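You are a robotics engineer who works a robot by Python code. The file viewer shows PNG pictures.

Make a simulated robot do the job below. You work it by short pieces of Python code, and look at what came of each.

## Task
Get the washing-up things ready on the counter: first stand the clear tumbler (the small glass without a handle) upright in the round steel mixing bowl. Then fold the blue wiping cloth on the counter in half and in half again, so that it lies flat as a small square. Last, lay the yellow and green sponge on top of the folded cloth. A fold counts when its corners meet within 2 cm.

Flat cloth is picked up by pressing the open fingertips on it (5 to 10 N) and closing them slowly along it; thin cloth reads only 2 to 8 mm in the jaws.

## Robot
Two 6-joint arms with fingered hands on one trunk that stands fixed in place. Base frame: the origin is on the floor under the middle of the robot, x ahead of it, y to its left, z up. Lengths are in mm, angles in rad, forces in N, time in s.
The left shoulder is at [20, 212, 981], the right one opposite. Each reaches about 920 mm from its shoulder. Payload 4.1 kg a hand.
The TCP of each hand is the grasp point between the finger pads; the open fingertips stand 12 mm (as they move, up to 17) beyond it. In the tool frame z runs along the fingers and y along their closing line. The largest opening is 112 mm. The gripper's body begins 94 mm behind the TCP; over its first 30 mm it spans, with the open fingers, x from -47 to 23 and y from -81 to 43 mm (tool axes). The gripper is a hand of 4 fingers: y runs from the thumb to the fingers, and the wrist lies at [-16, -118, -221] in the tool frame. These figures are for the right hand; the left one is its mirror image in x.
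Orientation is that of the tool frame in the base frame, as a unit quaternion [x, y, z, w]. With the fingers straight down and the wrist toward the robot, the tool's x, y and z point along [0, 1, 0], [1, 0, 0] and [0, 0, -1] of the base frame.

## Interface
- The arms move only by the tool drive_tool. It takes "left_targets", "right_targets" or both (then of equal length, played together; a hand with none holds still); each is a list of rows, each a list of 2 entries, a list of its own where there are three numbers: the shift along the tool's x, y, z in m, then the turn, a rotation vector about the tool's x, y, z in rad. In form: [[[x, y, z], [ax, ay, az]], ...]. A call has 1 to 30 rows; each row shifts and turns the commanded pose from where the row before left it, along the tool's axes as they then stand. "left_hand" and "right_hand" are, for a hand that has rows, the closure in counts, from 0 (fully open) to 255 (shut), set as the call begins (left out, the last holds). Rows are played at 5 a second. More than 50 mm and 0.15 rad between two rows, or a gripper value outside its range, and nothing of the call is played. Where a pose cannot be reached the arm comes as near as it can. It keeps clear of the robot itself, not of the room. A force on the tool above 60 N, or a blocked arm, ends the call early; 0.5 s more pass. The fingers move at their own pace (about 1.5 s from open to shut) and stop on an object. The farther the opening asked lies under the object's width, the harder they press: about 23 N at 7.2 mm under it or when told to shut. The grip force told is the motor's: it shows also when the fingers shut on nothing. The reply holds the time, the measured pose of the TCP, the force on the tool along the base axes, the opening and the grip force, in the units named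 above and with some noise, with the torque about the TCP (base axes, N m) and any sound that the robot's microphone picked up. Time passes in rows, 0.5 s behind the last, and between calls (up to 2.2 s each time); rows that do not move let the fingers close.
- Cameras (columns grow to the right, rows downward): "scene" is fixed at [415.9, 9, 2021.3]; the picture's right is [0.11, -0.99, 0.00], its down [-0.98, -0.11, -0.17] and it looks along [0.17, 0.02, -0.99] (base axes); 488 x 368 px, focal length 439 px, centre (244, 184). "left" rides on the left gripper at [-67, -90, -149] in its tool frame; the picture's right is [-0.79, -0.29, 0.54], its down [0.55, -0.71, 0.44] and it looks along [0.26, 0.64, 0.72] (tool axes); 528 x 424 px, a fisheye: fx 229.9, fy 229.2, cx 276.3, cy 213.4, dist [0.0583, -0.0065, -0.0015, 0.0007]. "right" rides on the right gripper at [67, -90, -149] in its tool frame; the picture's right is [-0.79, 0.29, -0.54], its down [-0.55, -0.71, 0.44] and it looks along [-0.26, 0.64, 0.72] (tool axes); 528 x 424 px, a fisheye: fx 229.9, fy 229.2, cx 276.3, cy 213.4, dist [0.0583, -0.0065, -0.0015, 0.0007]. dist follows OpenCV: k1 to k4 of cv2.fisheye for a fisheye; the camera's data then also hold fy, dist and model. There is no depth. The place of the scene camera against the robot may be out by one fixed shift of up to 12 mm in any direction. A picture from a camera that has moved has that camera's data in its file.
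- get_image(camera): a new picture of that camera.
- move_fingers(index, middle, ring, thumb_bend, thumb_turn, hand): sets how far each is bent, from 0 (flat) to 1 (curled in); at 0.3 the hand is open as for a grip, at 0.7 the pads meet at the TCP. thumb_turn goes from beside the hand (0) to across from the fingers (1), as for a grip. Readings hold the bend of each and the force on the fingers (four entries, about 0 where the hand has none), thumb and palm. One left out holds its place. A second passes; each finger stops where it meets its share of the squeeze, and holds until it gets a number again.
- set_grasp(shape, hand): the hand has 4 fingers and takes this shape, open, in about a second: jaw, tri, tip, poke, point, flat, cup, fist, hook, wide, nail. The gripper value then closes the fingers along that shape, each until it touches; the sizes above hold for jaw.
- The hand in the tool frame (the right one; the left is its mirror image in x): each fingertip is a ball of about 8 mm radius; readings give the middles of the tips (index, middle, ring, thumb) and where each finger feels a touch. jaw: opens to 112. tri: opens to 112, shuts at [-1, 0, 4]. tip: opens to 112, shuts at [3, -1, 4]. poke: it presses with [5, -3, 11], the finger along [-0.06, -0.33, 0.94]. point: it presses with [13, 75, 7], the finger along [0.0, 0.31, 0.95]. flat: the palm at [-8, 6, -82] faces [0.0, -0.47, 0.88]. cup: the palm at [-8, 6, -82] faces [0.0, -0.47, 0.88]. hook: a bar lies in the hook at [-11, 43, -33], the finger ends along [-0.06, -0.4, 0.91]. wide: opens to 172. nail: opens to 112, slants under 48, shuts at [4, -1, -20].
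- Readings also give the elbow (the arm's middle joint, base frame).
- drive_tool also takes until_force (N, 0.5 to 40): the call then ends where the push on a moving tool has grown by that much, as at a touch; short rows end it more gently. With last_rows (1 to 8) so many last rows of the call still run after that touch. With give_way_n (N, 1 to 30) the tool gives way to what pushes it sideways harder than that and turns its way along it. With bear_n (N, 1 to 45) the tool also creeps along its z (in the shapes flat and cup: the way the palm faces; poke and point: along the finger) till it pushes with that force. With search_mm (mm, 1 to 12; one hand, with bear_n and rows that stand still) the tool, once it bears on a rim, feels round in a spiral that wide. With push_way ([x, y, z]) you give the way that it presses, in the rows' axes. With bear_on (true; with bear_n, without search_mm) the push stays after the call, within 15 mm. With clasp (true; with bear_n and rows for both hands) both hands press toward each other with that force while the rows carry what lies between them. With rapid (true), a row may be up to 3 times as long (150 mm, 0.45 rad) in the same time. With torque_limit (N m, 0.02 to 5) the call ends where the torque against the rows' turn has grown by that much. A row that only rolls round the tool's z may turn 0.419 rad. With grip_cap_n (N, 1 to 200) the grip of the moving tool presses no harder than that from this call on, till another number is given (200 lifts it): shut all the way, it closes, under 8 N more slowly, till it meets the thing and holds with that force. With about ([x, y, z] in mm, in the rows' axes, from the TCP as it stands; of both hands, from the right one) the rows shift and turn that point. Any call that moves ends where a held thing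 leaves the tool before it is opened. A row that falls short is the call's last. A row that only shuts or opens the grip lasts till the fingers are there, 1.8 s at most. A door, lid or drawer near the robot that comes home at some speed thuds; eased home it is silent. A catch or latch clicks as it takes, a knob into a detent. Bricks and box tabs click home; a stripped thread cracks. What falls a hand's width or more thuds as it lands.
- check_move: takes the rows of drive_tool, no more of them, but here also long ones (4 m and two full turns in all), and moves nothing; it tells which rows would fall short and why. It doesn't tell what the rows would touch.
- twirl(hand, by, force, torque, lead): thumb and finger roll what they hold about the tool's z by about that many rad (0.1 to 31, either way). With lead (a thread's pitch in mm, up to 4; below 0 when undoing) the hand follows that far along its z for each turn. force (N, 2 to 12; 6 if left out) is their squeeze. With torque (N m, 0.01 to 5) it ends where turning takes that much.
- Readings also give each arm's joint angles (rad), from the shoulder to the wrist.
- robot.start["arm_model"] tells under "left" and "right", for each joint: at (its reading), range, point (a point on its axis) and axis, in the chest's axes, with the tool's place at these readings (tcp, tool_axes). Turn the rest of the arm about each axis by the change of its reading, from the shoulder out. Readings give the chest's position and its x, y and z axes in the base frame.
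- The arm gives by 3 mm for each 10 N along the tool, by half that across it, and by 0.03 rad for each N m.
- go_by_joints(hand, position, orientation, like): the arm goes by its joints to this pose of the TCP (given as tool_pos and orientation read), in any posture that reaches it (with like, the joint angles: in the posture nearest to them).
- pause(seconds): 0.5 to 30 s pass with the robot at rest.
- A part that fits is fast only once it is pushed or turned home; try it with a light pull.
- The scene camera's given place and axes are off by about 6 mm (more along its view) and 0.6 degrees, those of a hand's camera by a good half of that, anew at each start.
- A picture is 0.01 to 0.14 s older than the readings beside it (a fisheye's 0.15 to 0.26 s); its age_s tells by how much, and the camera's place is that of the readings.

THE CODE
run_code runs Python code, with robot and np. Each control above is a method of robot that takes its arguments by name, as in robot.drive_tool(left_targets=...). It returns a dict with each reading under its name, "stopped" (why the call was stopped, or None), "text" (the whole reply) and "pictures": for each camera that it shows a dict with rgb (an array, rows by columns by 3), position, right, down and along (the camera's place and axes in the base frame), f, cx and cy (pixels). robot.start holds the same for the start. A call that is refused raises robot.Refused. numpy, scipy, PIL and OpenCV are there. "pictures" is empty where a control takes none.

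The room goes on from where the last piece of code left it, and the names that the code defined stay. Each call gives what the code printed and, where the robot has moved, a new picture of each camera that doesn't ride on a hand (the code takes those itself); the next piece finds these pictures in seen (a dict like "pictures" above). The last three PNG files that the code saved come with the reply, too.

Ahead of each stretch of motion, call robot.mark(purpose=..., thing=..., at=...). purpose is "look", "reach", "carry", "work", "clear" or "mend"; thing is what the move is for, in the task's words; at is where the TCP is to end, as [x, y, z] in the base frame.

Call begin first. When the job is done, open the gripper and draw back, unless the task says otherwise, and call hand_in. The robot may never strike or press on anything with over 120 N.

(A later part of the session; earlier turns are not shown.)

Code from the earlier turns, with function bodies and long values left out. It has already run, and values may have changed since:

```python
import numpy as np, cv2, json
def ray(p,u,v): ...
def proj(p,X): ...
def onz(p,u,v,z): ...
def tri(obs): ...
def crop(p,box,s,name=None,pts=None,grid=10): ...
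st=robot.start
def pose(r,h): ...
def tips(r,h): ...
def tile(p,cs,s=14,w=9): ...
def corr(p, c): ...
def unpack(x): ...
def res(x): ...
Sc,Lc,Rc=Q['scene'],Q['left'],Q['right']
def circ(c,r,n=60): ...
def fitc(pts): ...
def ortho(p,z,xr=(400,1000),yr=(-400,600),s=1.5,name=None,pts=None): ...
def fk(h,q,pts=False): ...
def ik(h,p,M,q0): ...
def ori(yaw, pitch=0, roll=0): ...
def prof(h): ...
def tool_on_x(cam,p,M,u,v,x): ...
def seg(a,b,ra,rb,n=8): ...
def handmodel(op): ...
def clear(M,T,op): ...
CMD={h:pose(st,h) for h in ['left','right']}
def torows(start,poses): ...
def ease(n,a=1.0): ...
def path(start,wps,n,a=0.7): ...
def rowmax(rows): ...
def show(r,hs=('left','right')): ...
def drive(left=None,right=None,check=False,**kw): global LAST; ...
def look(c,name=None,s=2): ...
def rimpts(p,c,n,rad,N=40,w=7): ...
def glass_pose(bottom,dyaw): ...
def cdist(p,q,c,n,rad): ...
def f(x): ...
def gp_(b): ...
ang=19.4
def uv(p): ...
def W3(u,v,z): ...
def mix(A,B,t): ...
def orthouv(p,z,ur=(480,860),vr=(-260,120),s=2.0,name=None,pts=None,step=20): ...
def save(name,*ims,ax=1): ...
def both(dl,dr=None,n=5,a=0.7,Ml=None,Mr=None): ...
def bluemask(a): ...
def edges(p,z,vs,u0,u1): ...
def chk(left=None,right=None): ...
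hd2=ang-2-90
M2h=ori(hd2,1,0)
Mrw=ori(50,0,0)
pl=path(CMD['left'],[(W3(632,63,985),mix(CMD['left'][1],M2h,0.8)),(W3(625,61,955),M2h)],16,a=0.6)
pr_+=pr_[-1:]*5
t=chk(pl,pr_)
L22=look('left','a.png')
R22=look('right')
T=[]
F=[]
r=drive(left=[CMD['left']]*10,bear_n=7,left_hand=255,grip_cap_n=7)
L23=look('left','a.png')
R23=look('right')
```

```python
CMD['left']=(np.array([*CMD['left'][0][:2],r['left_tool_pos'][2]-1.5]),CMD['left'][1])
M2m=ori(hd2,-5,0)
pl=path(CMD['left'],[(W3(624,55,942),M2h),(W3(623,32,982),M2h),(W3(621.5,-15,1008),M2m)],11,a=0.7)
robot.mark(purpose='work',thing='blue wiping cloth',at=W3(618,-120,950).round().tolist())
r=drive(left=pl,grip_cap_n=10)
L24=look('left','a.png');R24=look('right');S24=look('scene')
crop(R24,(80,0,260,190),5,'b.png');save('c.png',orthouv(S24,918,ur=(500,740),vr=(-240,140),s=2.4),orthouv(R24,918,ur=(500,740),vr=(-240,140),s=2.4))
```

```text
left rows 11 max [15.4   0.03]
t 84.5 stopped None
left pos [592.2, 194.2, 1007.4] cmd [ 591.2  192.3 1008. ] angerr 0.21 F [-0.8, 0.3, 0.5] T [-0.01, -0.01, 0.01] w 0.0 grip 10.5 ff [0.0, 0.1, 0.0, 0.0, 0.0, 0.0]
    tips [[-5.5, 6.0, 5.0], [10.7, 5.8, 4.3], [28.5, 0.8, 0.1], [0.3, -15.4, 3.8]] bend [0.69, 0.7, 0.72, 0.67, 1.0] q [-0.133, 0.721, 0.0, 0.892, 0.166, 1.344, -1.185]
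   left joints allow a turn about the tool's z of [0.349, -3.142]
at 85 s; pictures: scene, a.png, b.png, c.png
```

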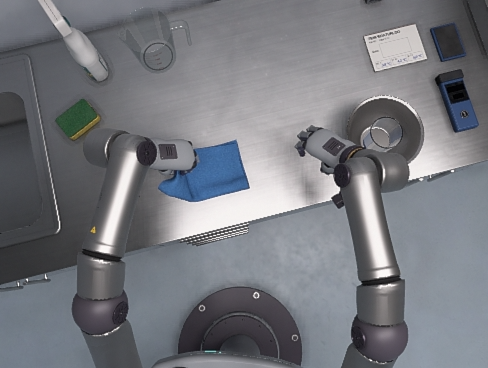

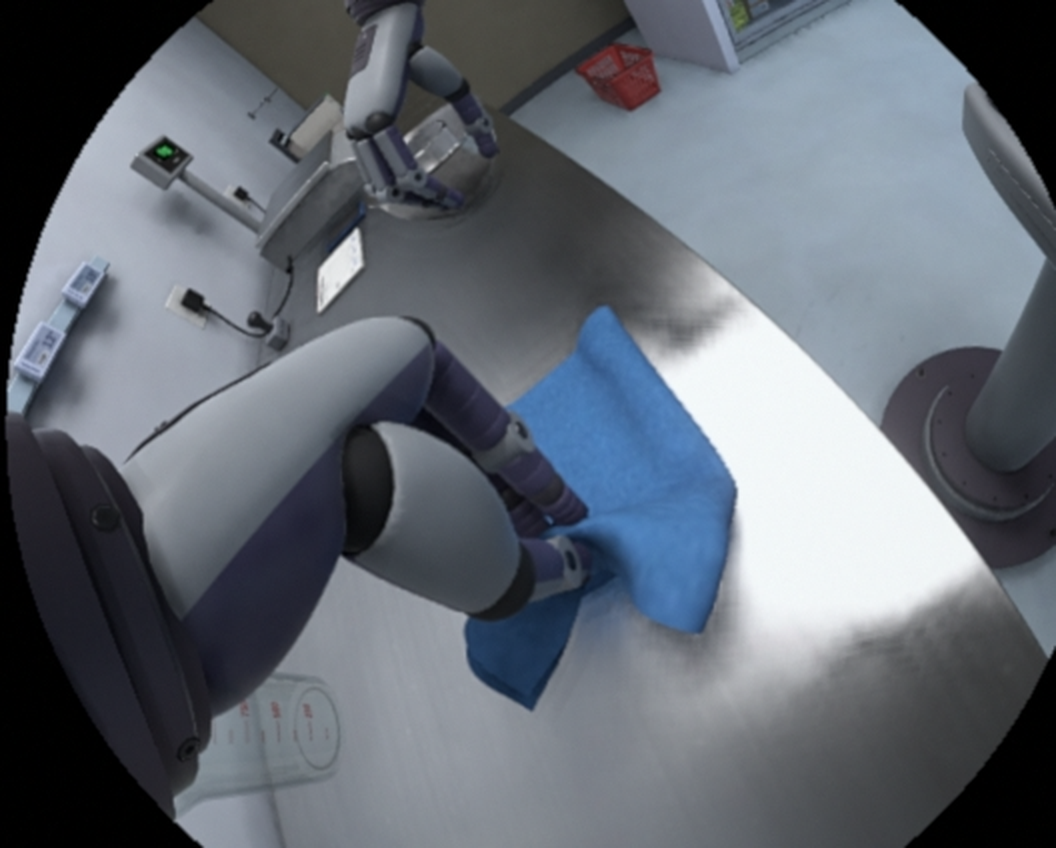

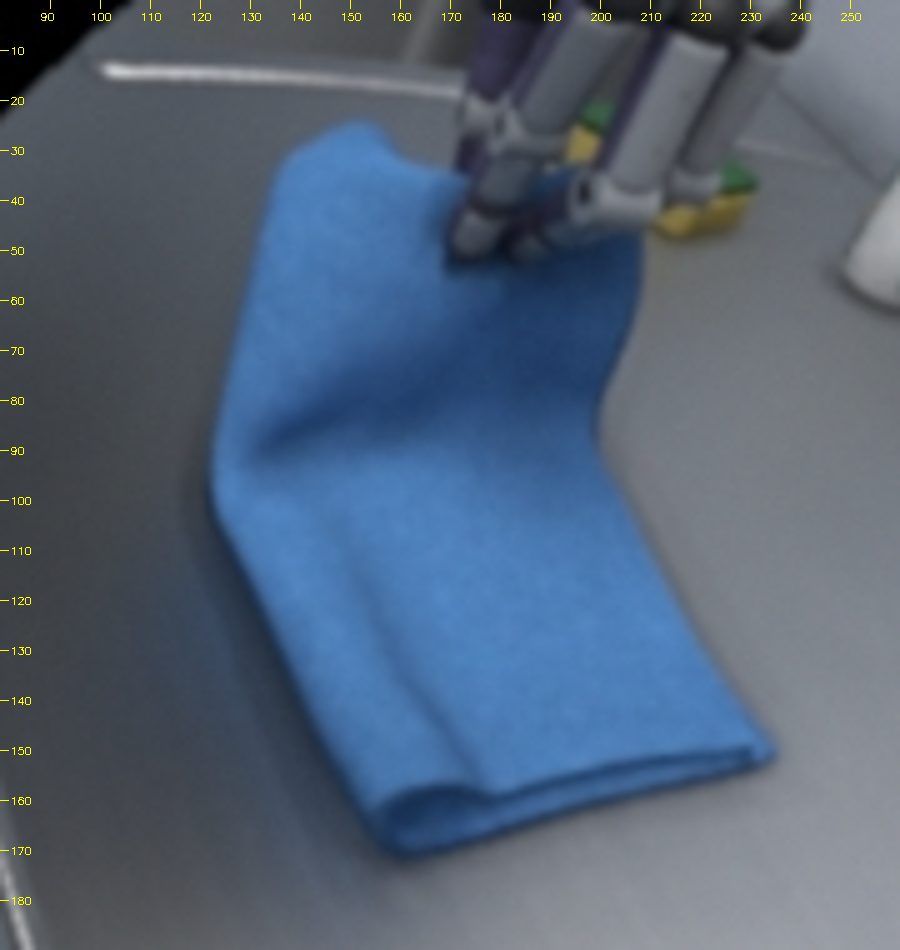

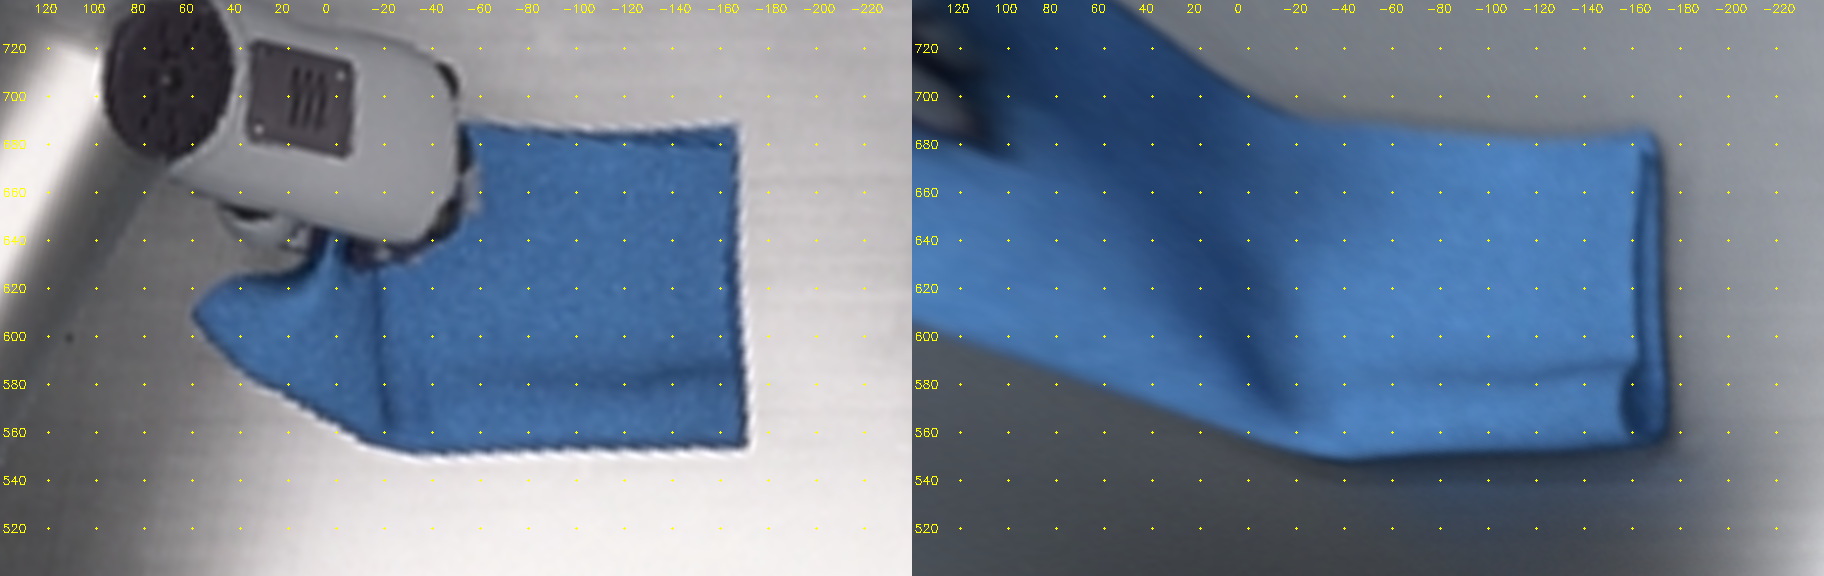

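```python
M2e=ori(hd2+1,-12,0)
pl=path(CMD['left'],[(W3(620,-55,1004),mix(M2m,M2e,.4)),(W3(618.5,-90,985),mix(M2m,M2e,.8)),(W3(617.5,-112,962),M2e)],11,a=0.7)
t=chk(pl);print(t)
if 'every row is in reach' in t:
    r=drive(left=pl)
    L25=look('left','a.png');R25=look('right');S25=look('scene')
    crop(R25,(90,20,270,200),5,'b.png');save('c.png',orthouv(S25,918,ur=(500,740),vr=(-220,40),s=3.4),orthouv(L25,922,ur=(500,740),vr=(-220,40),s=3.4))
```

```text
every row is in reach
left fingertips at the last pose, as now bent (base frame): [[617.0, 96.0, 955.0], [633.0, 101.0, 955.0], [648.0, 110.0, 961.0], [616.0, 117.0, 960.0]]
left rows 11 max [14.38  0.02]
t 87.1 stopped None
left pos [621.8, 102.2, 960.0] cmd [619.6  99.5 962. ] angerr 0.37 F [-0.4, 0.2, -1.3] T [0.03, -0.04, 0.0] w 0.0 grip 9.6 ff [0.0, 0.0, 0.1, 0.0, 0.1, 0.0]
    tips [[-6.3, 4.5, 4.8], [10.7, 5.8, 4.3], [28.5, 0.8, 0.1], [0.7, -15.0, 3.7]] bend [0.69, 0.7, 0.72, 0.7, 1.0] q [-0.288, 0.923, 0.0, 0.775, 0.031, 1.297, -0.99]
   left joints allow a turn about the tool's z of [0.175, -2.618]
at 88 s; pictures: scene, a.png, b.png, c.png
```

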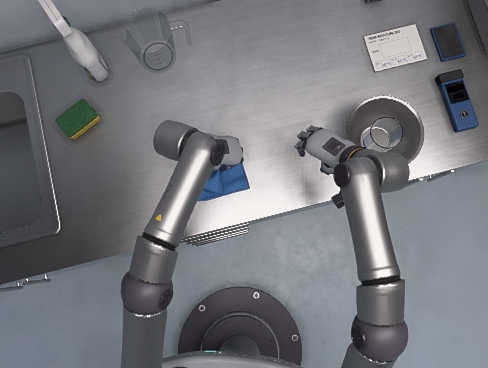

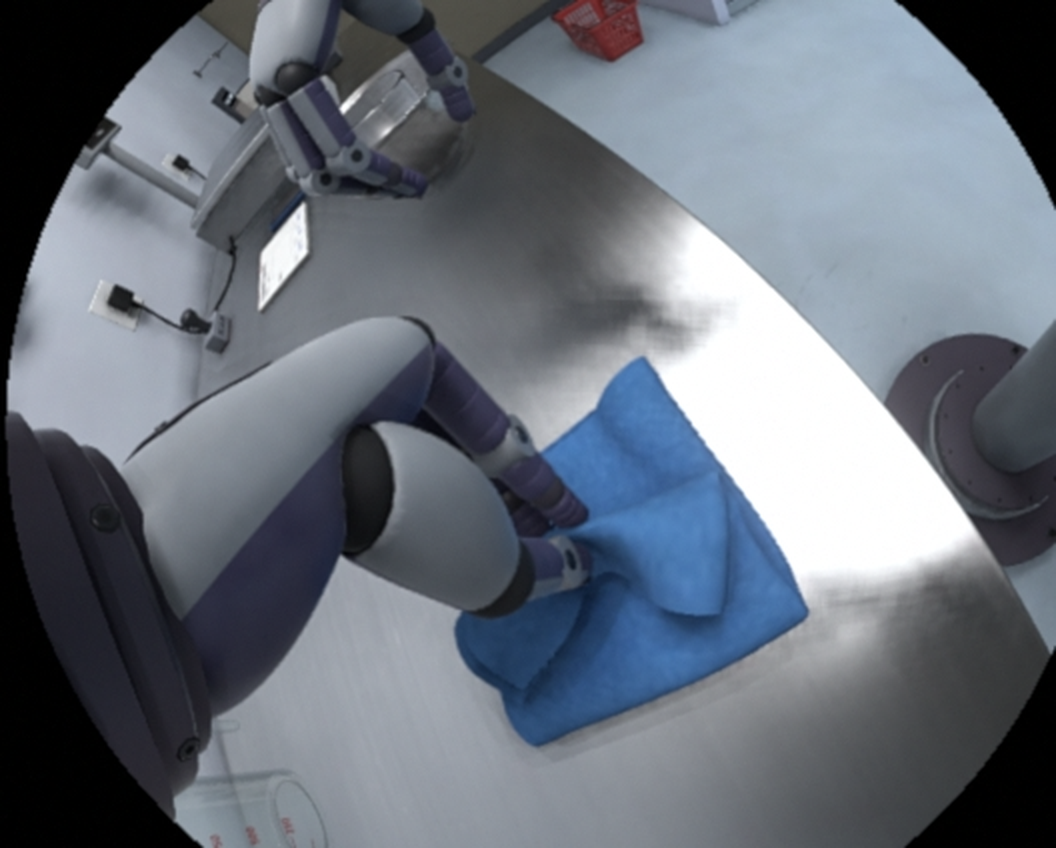

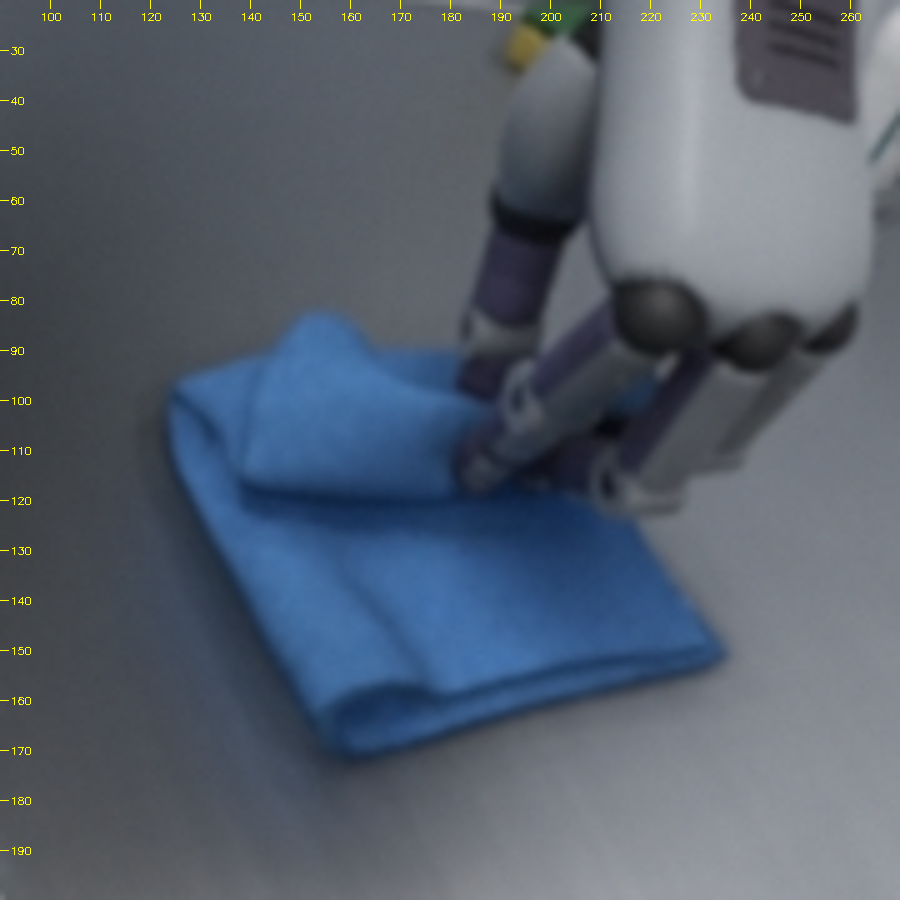

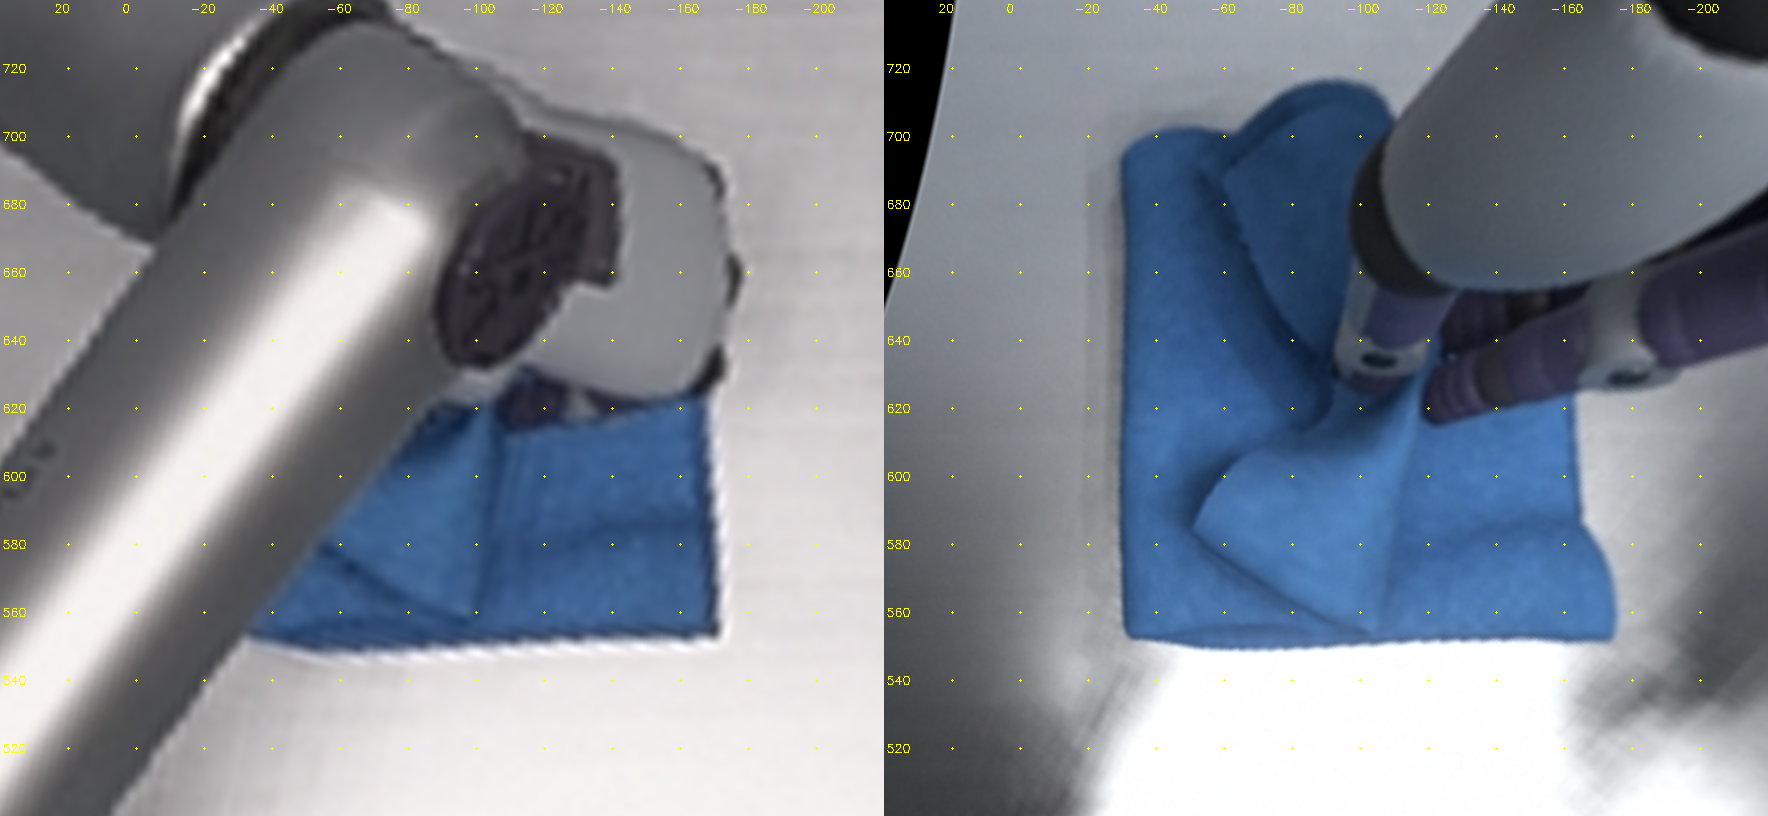

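```python
r=drive(left=path(CMD['left'],[(W3(617,-117,962),M2e)],2,a=0))
r=drive(left=[CMD['left']]*3,left_hand=50)
L26=look('left','a.png');R26=look('right');S26=look('scene')
crop(R26,(90,20,270,200),5,'b.png');save('c.png',orthouv(S26,918,ur=(500,740),vr=(-220,40),s=3.4),orthouv(L26,922,ur=(500,740),vr=(-220,40),s=3.4))
```

```text
left rows 2 max [2.51 0.  ]
t 88.3 stopped None
left pos [620.6, 97.9, 960.7] cmd [620.8  94.6 962. ] angerr 0.22 F [0.4, -1.0, 0.0] T [-0.01, -0.01, 0.01] w 0.0 grip 10.5 ff [0.1, 0.0, 0.1, 0.0, 0.1, 0.1]
    tips [[-6.3, 4.5, 4.8], [10.7, 5.8, 4.3], [28.5, 0.8, 0.1], [0.7, -15.0, 3.7]] bend [0.69, 0.7, 0.72, 0.7, 1.0] q [-0.298, 0.93, 0.0, 0.763, 0.023, 1.3, -0.979]
   left joints allow a turn about the tool's z of [0.175, -2.618]
left rows 3 max [0. 0.]
t 89.8 stopped None
left pos [620.6, 97.9, 960.6] cmd [620.8  94.6 962. ] angerr 0.16 F [0.0, 0.4, 0.5] T [0.04, 0.0, -0.02] w 90.5 grip 0.0 ff [0.0, 0.0, 0.1, 0.0, 0.0, 0.0]
    tips [[-10.8, 53.1, 4.9], [10.8, 53.1, 5.0], [33.4, 52.9, 0.0], [1.0, -54.1, 3.1]] bend [0.38, 0.38, 0.38, 0.38, 0.99] q [-0.298, 0.93, 0.0, 0.763, 0.023, 1.3, -0.979]
   left_mean force [0.06, 0.02, 0.09]
   right_mean force [0.16, -0.1, -0.15]
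   left joints allow a turn about the tool's z of [0.175, -2.618]
at 90 s; pictures: scene, a.png, b.png, c.png
```

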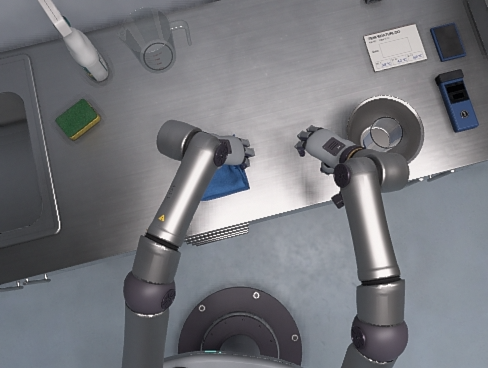

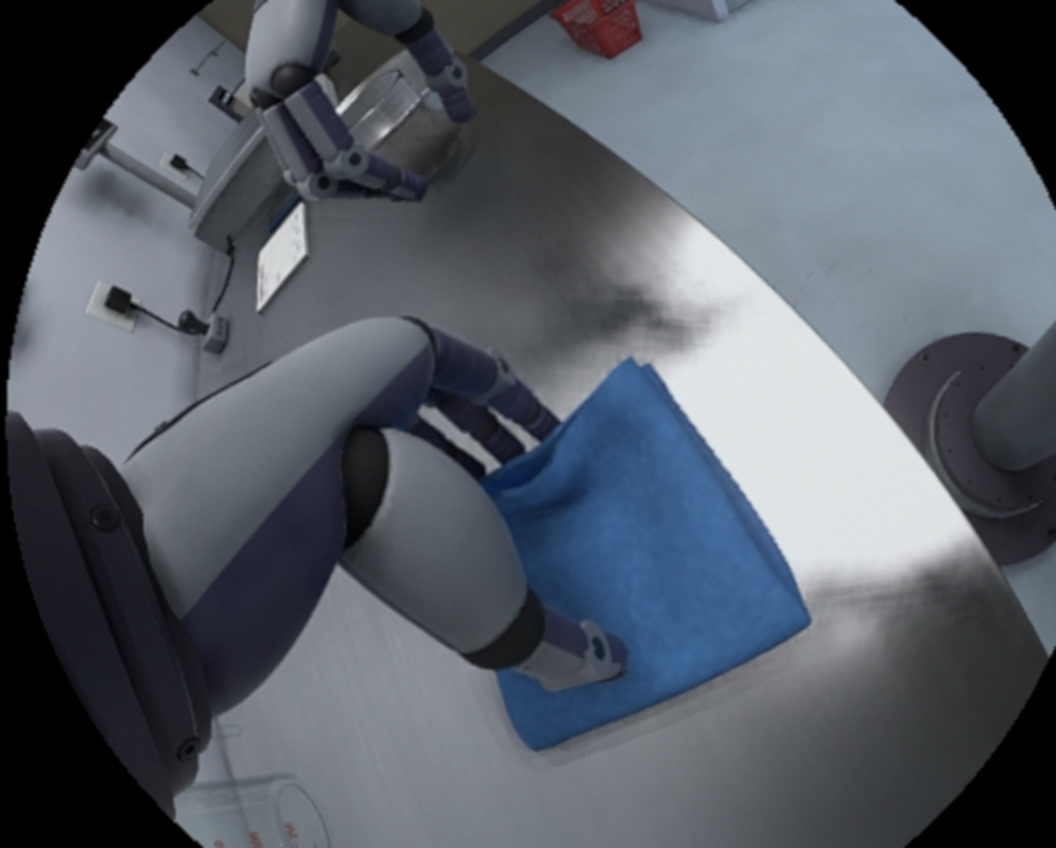

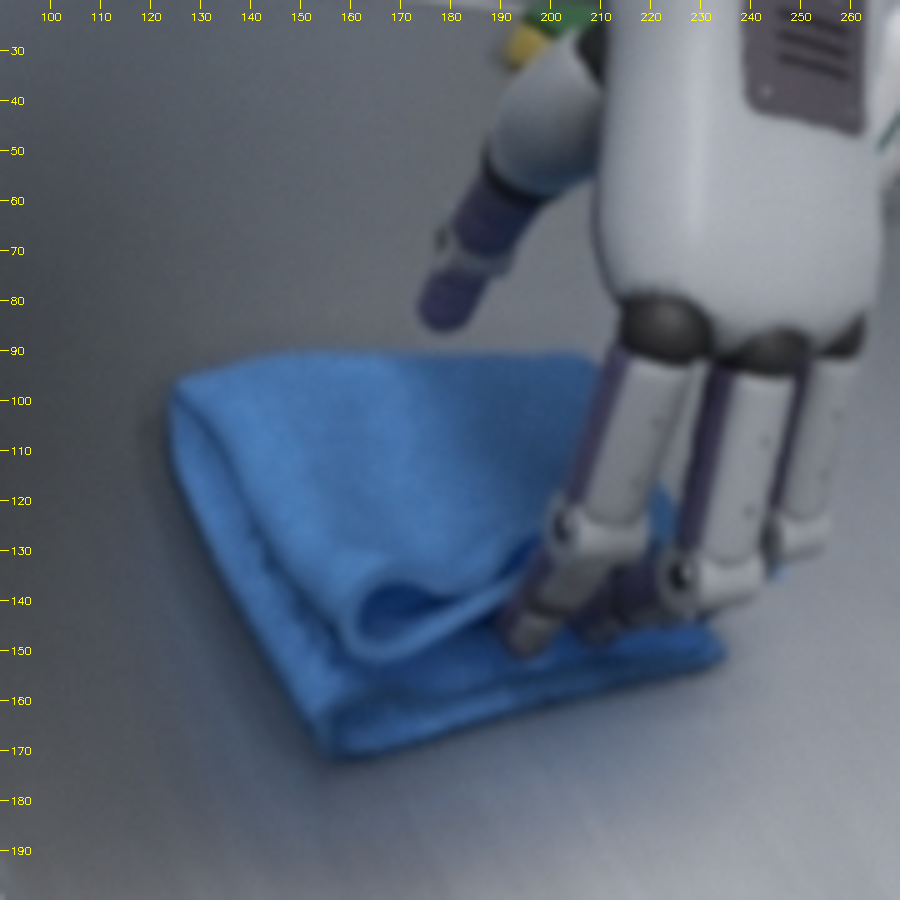

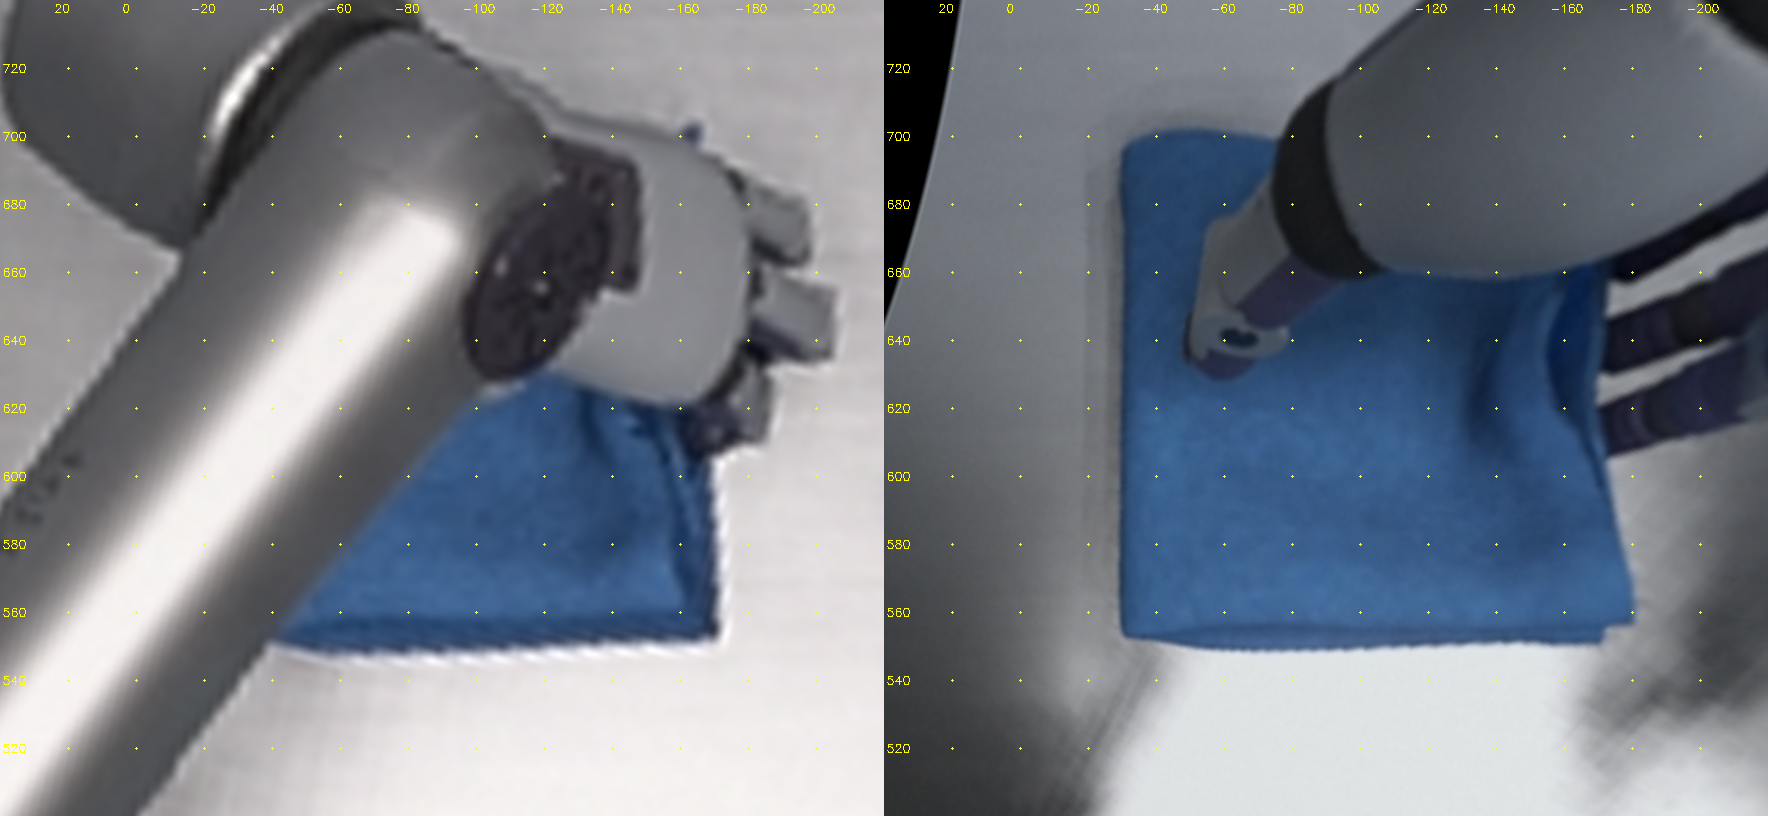

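```python
M2c=ori(hd2+6,4,0)
pl=path(CMD['left'],[(W3(617,-137,972),mix(M2e,M2c,.5)),(W3(614,-138,1015),M2c)],6,a=0.7)
t=chk(pl);print(t)
if 'every row is in reach' in t:
    robot.mark(purpose='clear',thing='blue wiping cloth',at=pl[-1][0].round().tolist())
    r=drive(left=pl)
    L27=look('left','a.png');R27=look('right');S27=look('scene')
    crop(R27,(110,70,260,190),8,'b.png');save('c.png',orthouv(S27,918,ur=(500,740),vr=(-220,40),s=3.4),orthouv(L27,922,ur=(500,740),vr=(-220,40),s=3.4))
```

```text
every row is in reach
left fingertips at the last pose, as now bent (base frame): [[638.0, 24.0, 1013.0], [658.0, 32.0, 1014.0], [678.0, 42.0, 1018.0], [606.0, 126.0, 1007.0]]
left rows 6 max [15.5   0.07]
t 91.5 stopped None
left pos [625.6, 76.7, 1013.6] cmd [ 625.    73.8 1015. ] angerr 0.33 F [-0.2, 0.2, -0.3] T [-0.01, 0.01, 0.01] w 90.5 grip 0.1 ff [0.1, 0.0, 0.0, 0.1, 0.0, 0.0]
    tips [[-10.8, 53.1, 4.9], [10.8, 53.1, 5.0], [33.4, 52.9, 0.0], [0.0, -53.9, 2.8]] bend [0.38, 0.38, 0.38, 0.38, 0.99] q [-0.265, 0.791, 0.0, 0.881, 0.251, 1.133, -1.014]
   left joints allow a turn about the tool's z of [0.349, -0.698]
at 91 s; pictures: scene, a.png, b.png, c.png
```

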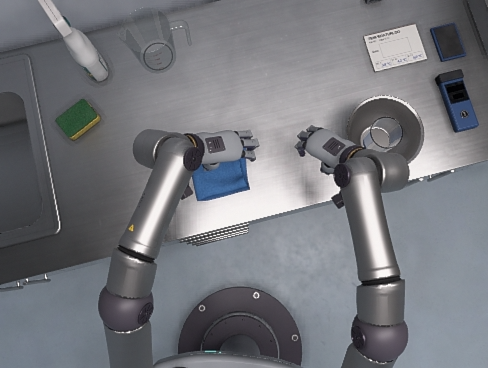

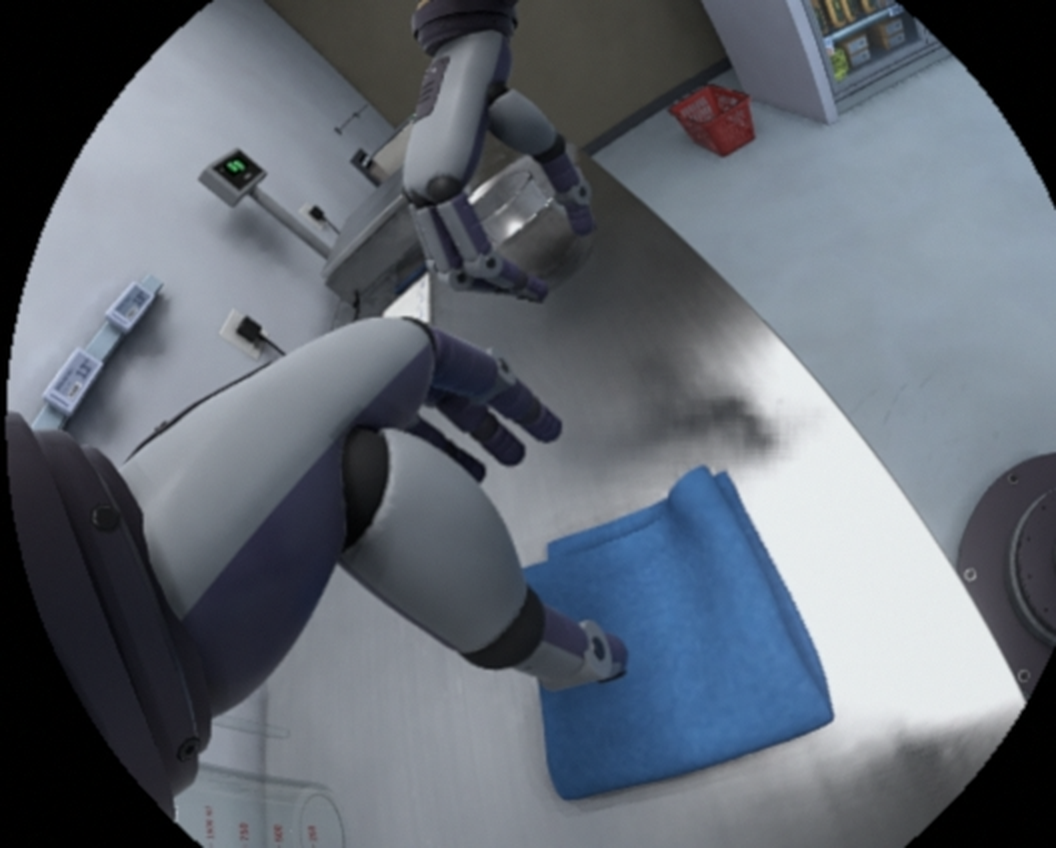

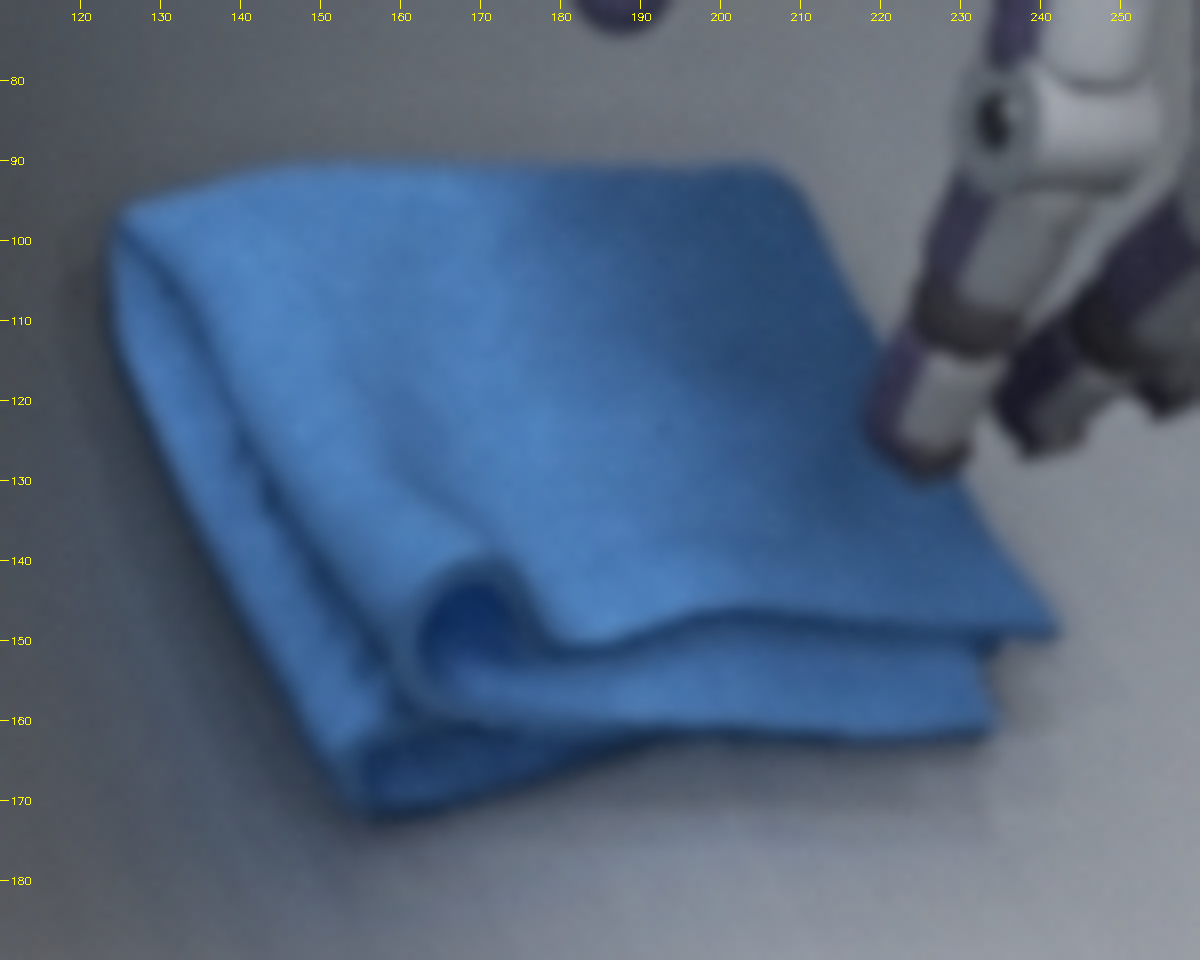

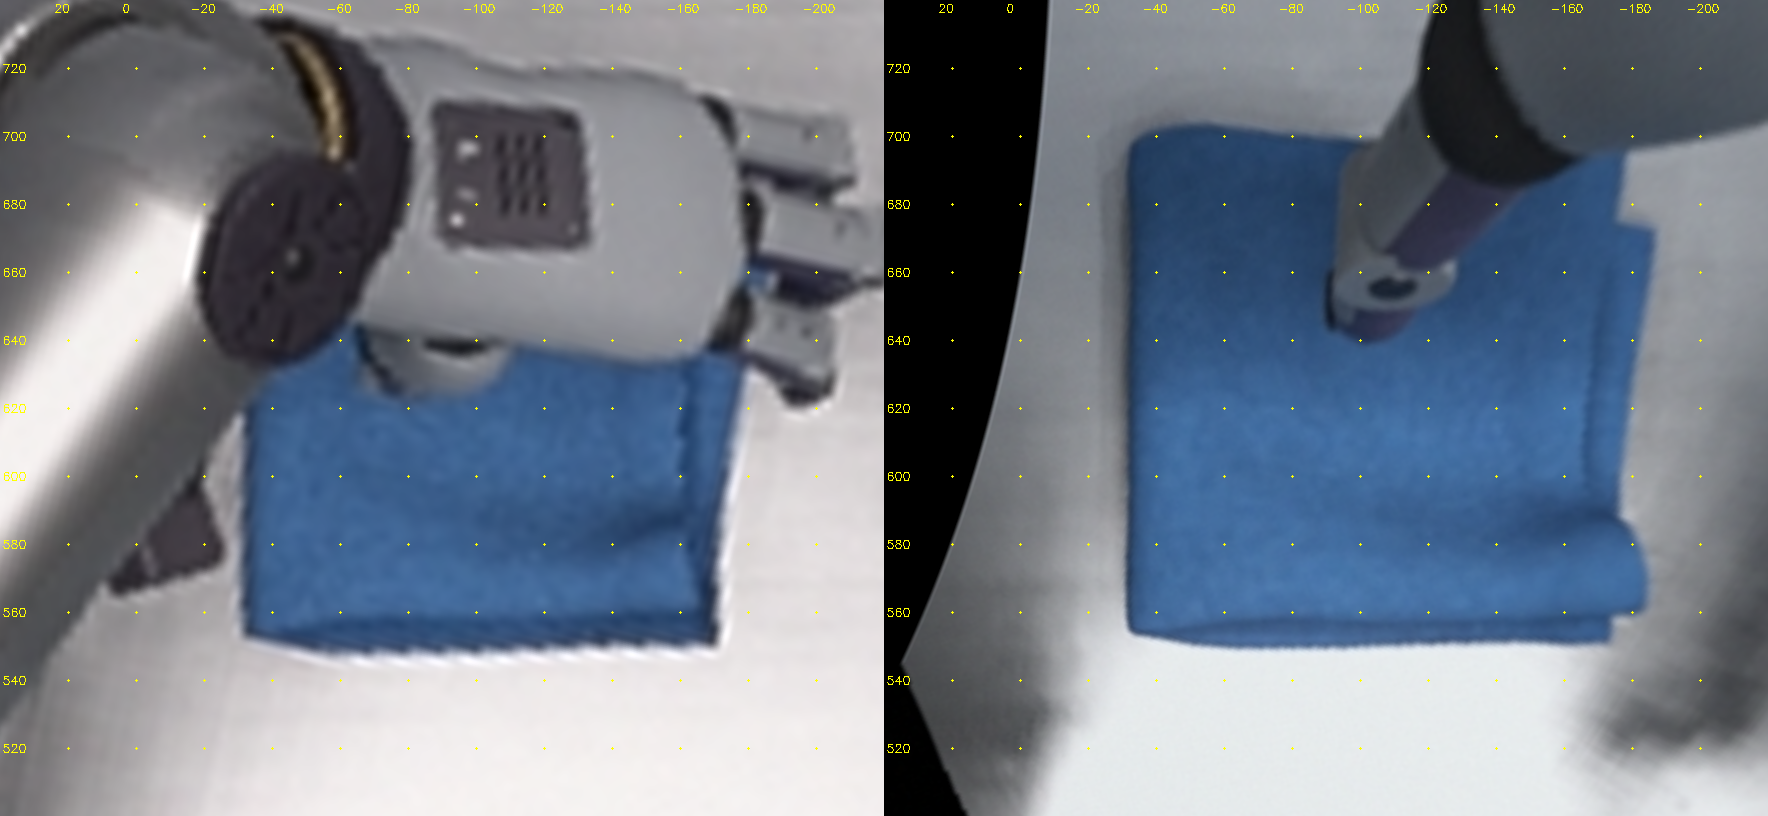

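```python
L27=look('left');R27=look('right');S27=look('scene')
save('a.png',crop(L27,(250,225,380,300),8),crop(L27,(250,260,300,335),8))
crop(R27,(190,125,255,175),16,'b.png',grid=5)
print('C',uv(tri([(L27,273.5,271.8),(R27,234.8,161.8)])[0]),tri([(L27,273.5,271.8),(R27,234.8,161.8)])[1])
for z in [914,917,920,923,926]: print(z,'C',uv(onz(R27,234.8,161.8,z))[:2],'D',uv(onz(R27,242.8,149.5,z))[:2],'A',uv(onz(R25,235.5,151.5,z))[:2],'B',uv(onz(R25,231.5,150,z))[:2])
crop(R25,(190,125,255,175),16,'c.png',grid=5);
print(uv(R27['position']),uv(L27['position']))
```

```text
C [ 672.69 -187.68  919.2 ] [array([1.2, 0. ]), array([ 1. , -0.3])]
914 C [ 675.22 -184.93] D [ 704.09 -165.83] A [ 687.98 -166.98] B [ 682.48 -162.8 ]
917 C [ 672.56 -186.62] D [ 701.06 -167.75] A [ 685.16 -168.88] B [ 679.72 -164.75]
920 C [ 669.89 -188.3 ] D [ 698.04 -169.67] A [ 682.33 -170.78] B [ 676.96 -166.71]
923 C [ 667.22 -189.98] D [ 695.02 -171.58] A [ 679.5  -172.69] B [ 674.2  -168.66]
926 C [ 664.55 -191.66] D [ 691.99 -173.5 ] A [ 676.68 -174.59] B [ 671.44 -170.62]
[ 457.81 -322.   1158.37] [ 541.19  -43.37 1155.64]
at 91 s; pictures: a.png, b.png, c.png
```

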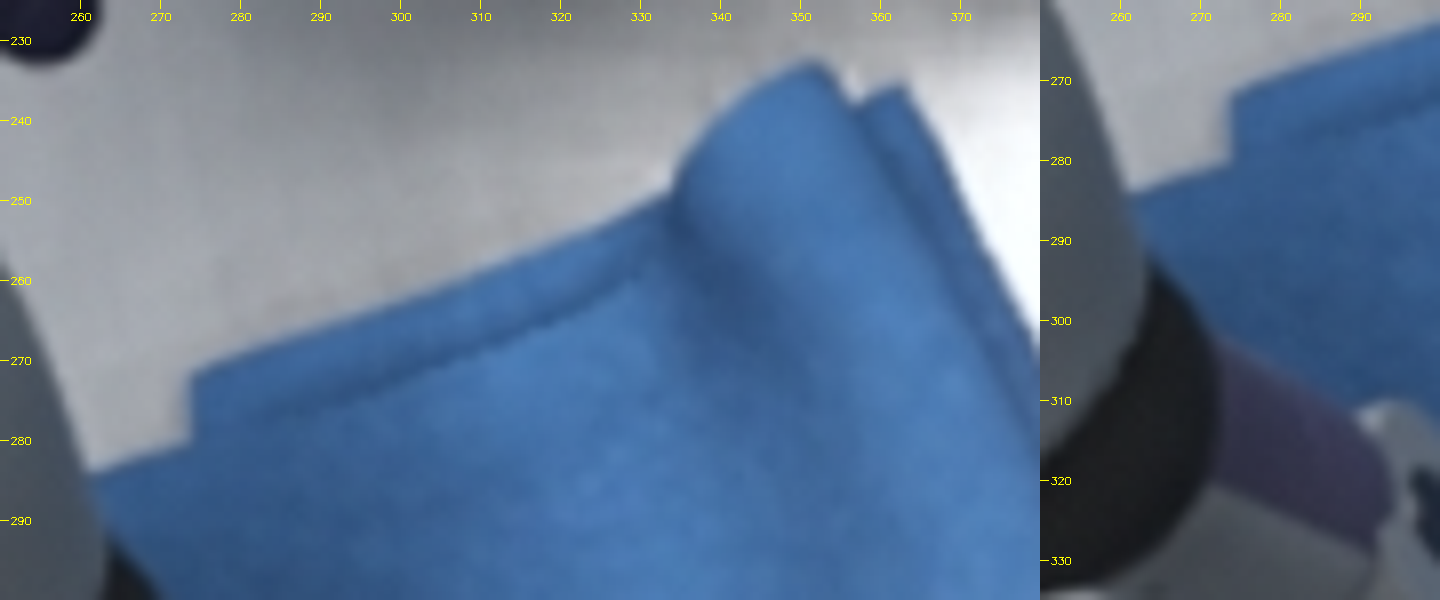

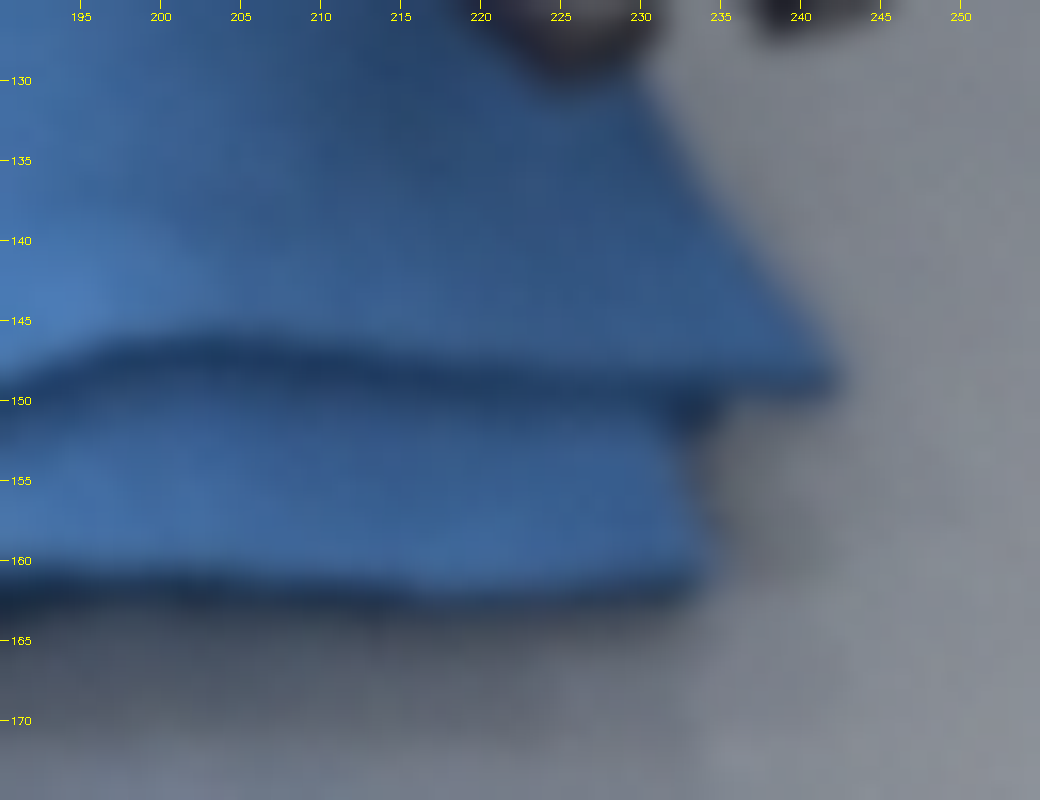

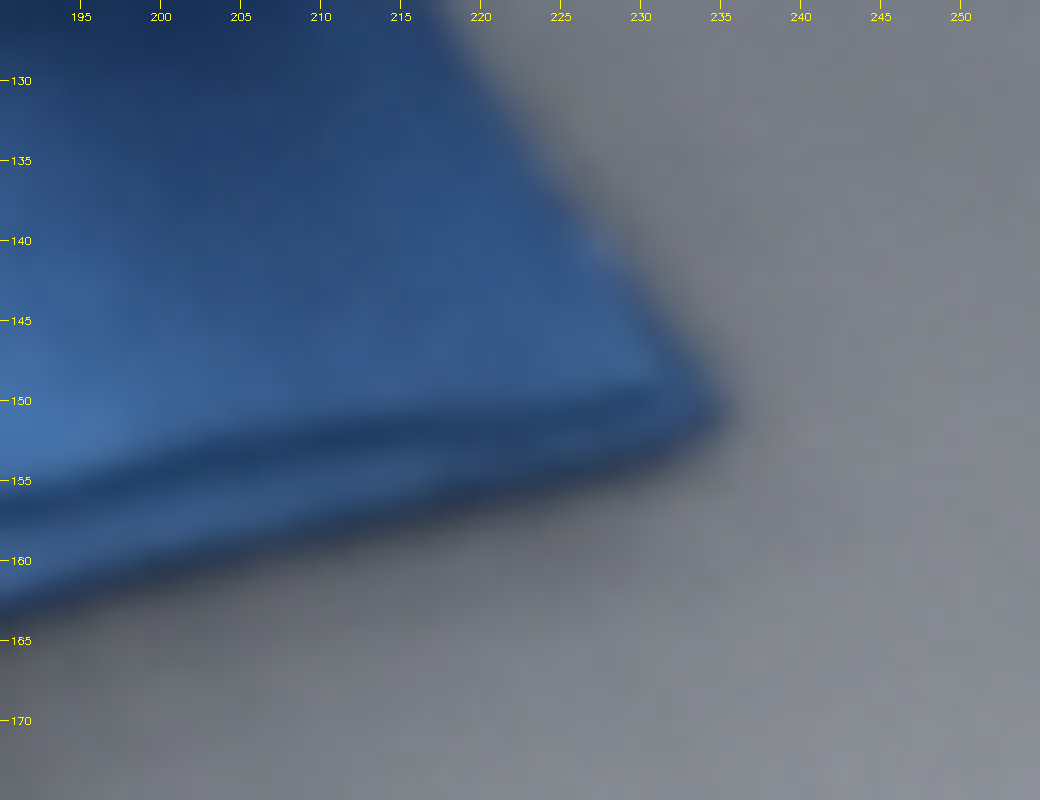

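```python
def camat(h,p,M):
    ref={'left':Lc,'right':Rc}[h]; p0,M0=pose(st,h); q=dict(ref); T=M@M0.T
    q['position']=p+T@(ref['position']-p0)
    for k in ['right','down','along']: q[k]=T@ref[k]
    return q
Mi=ori(24,-8,15)
tR=np.array([[9.0,31.3,4.4],[-11.1,30.8,4.2],[-31.3,31.5,-0.2],[-0.2,-32.3,3.5]])
print(uv(tR@Mi.T))
def at_index(u,v,z): return W3(u,v,z)-Mi@tR[0]
hov=at_index(666,-184,938)
Mlp=ori(-20,4,0); lp=W3(640,30,1035)
cl=camat('left',lp,Mlp); print('left sees',proj(cl,W3(680,-175,918)),proj(cl,W3(555,-170,930)))
cr_=camat('right',hov,Mi); print('right sees',proj(cr_,W3(680,-175,918)),proj(cr_,W3(555,-170,930)),uv(cr_['position']))
pl=path(CMD['left'],[(lp,Mlp)],10,a=0.8); pl+=pl[-1:]*2
pr_=path(CMD['right'],[(hov+W3(-8,-35,35),mix(CMD['right'][1],Mi,0.8)),(hov,Mi)],12,a=0.9)
print(chk(pl+pl[-1:]*2,pr_+[(at_index(666,-184,921),Mi),(at_index(682,-174,921),Mi)]))
```

```text
[[ 29.38   9.94 -10.87]
 [ 31.18  -9.34  -5.46]
 [ 34.66 -27.49   3.83]
 [-32.26  -3.7    1.2 ]]
left sees [361.78 159.17] [444.08 162.24]
right sees [260.18 215.06] [183.14 330.33] [ 557.4   -96.35 1089.57]
every row is in reach
left fingertips at the last pose, as now bent (base frame): [[641.0, 215.0, 1033.0], [649.0, 236.0, 1034.0], [656.0, 257.0, 1038.0], [544.0, 262.0, 1027.0]]
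right fingertips at the last pose, as now bent (base frame): [[700.0, 63.0, 920.0], [709.0, 46.0, 925.0], [719.0, 30.0, 934.0], [647.0, 30.0, 932.0]]
at 91 s; pictures: scene
```

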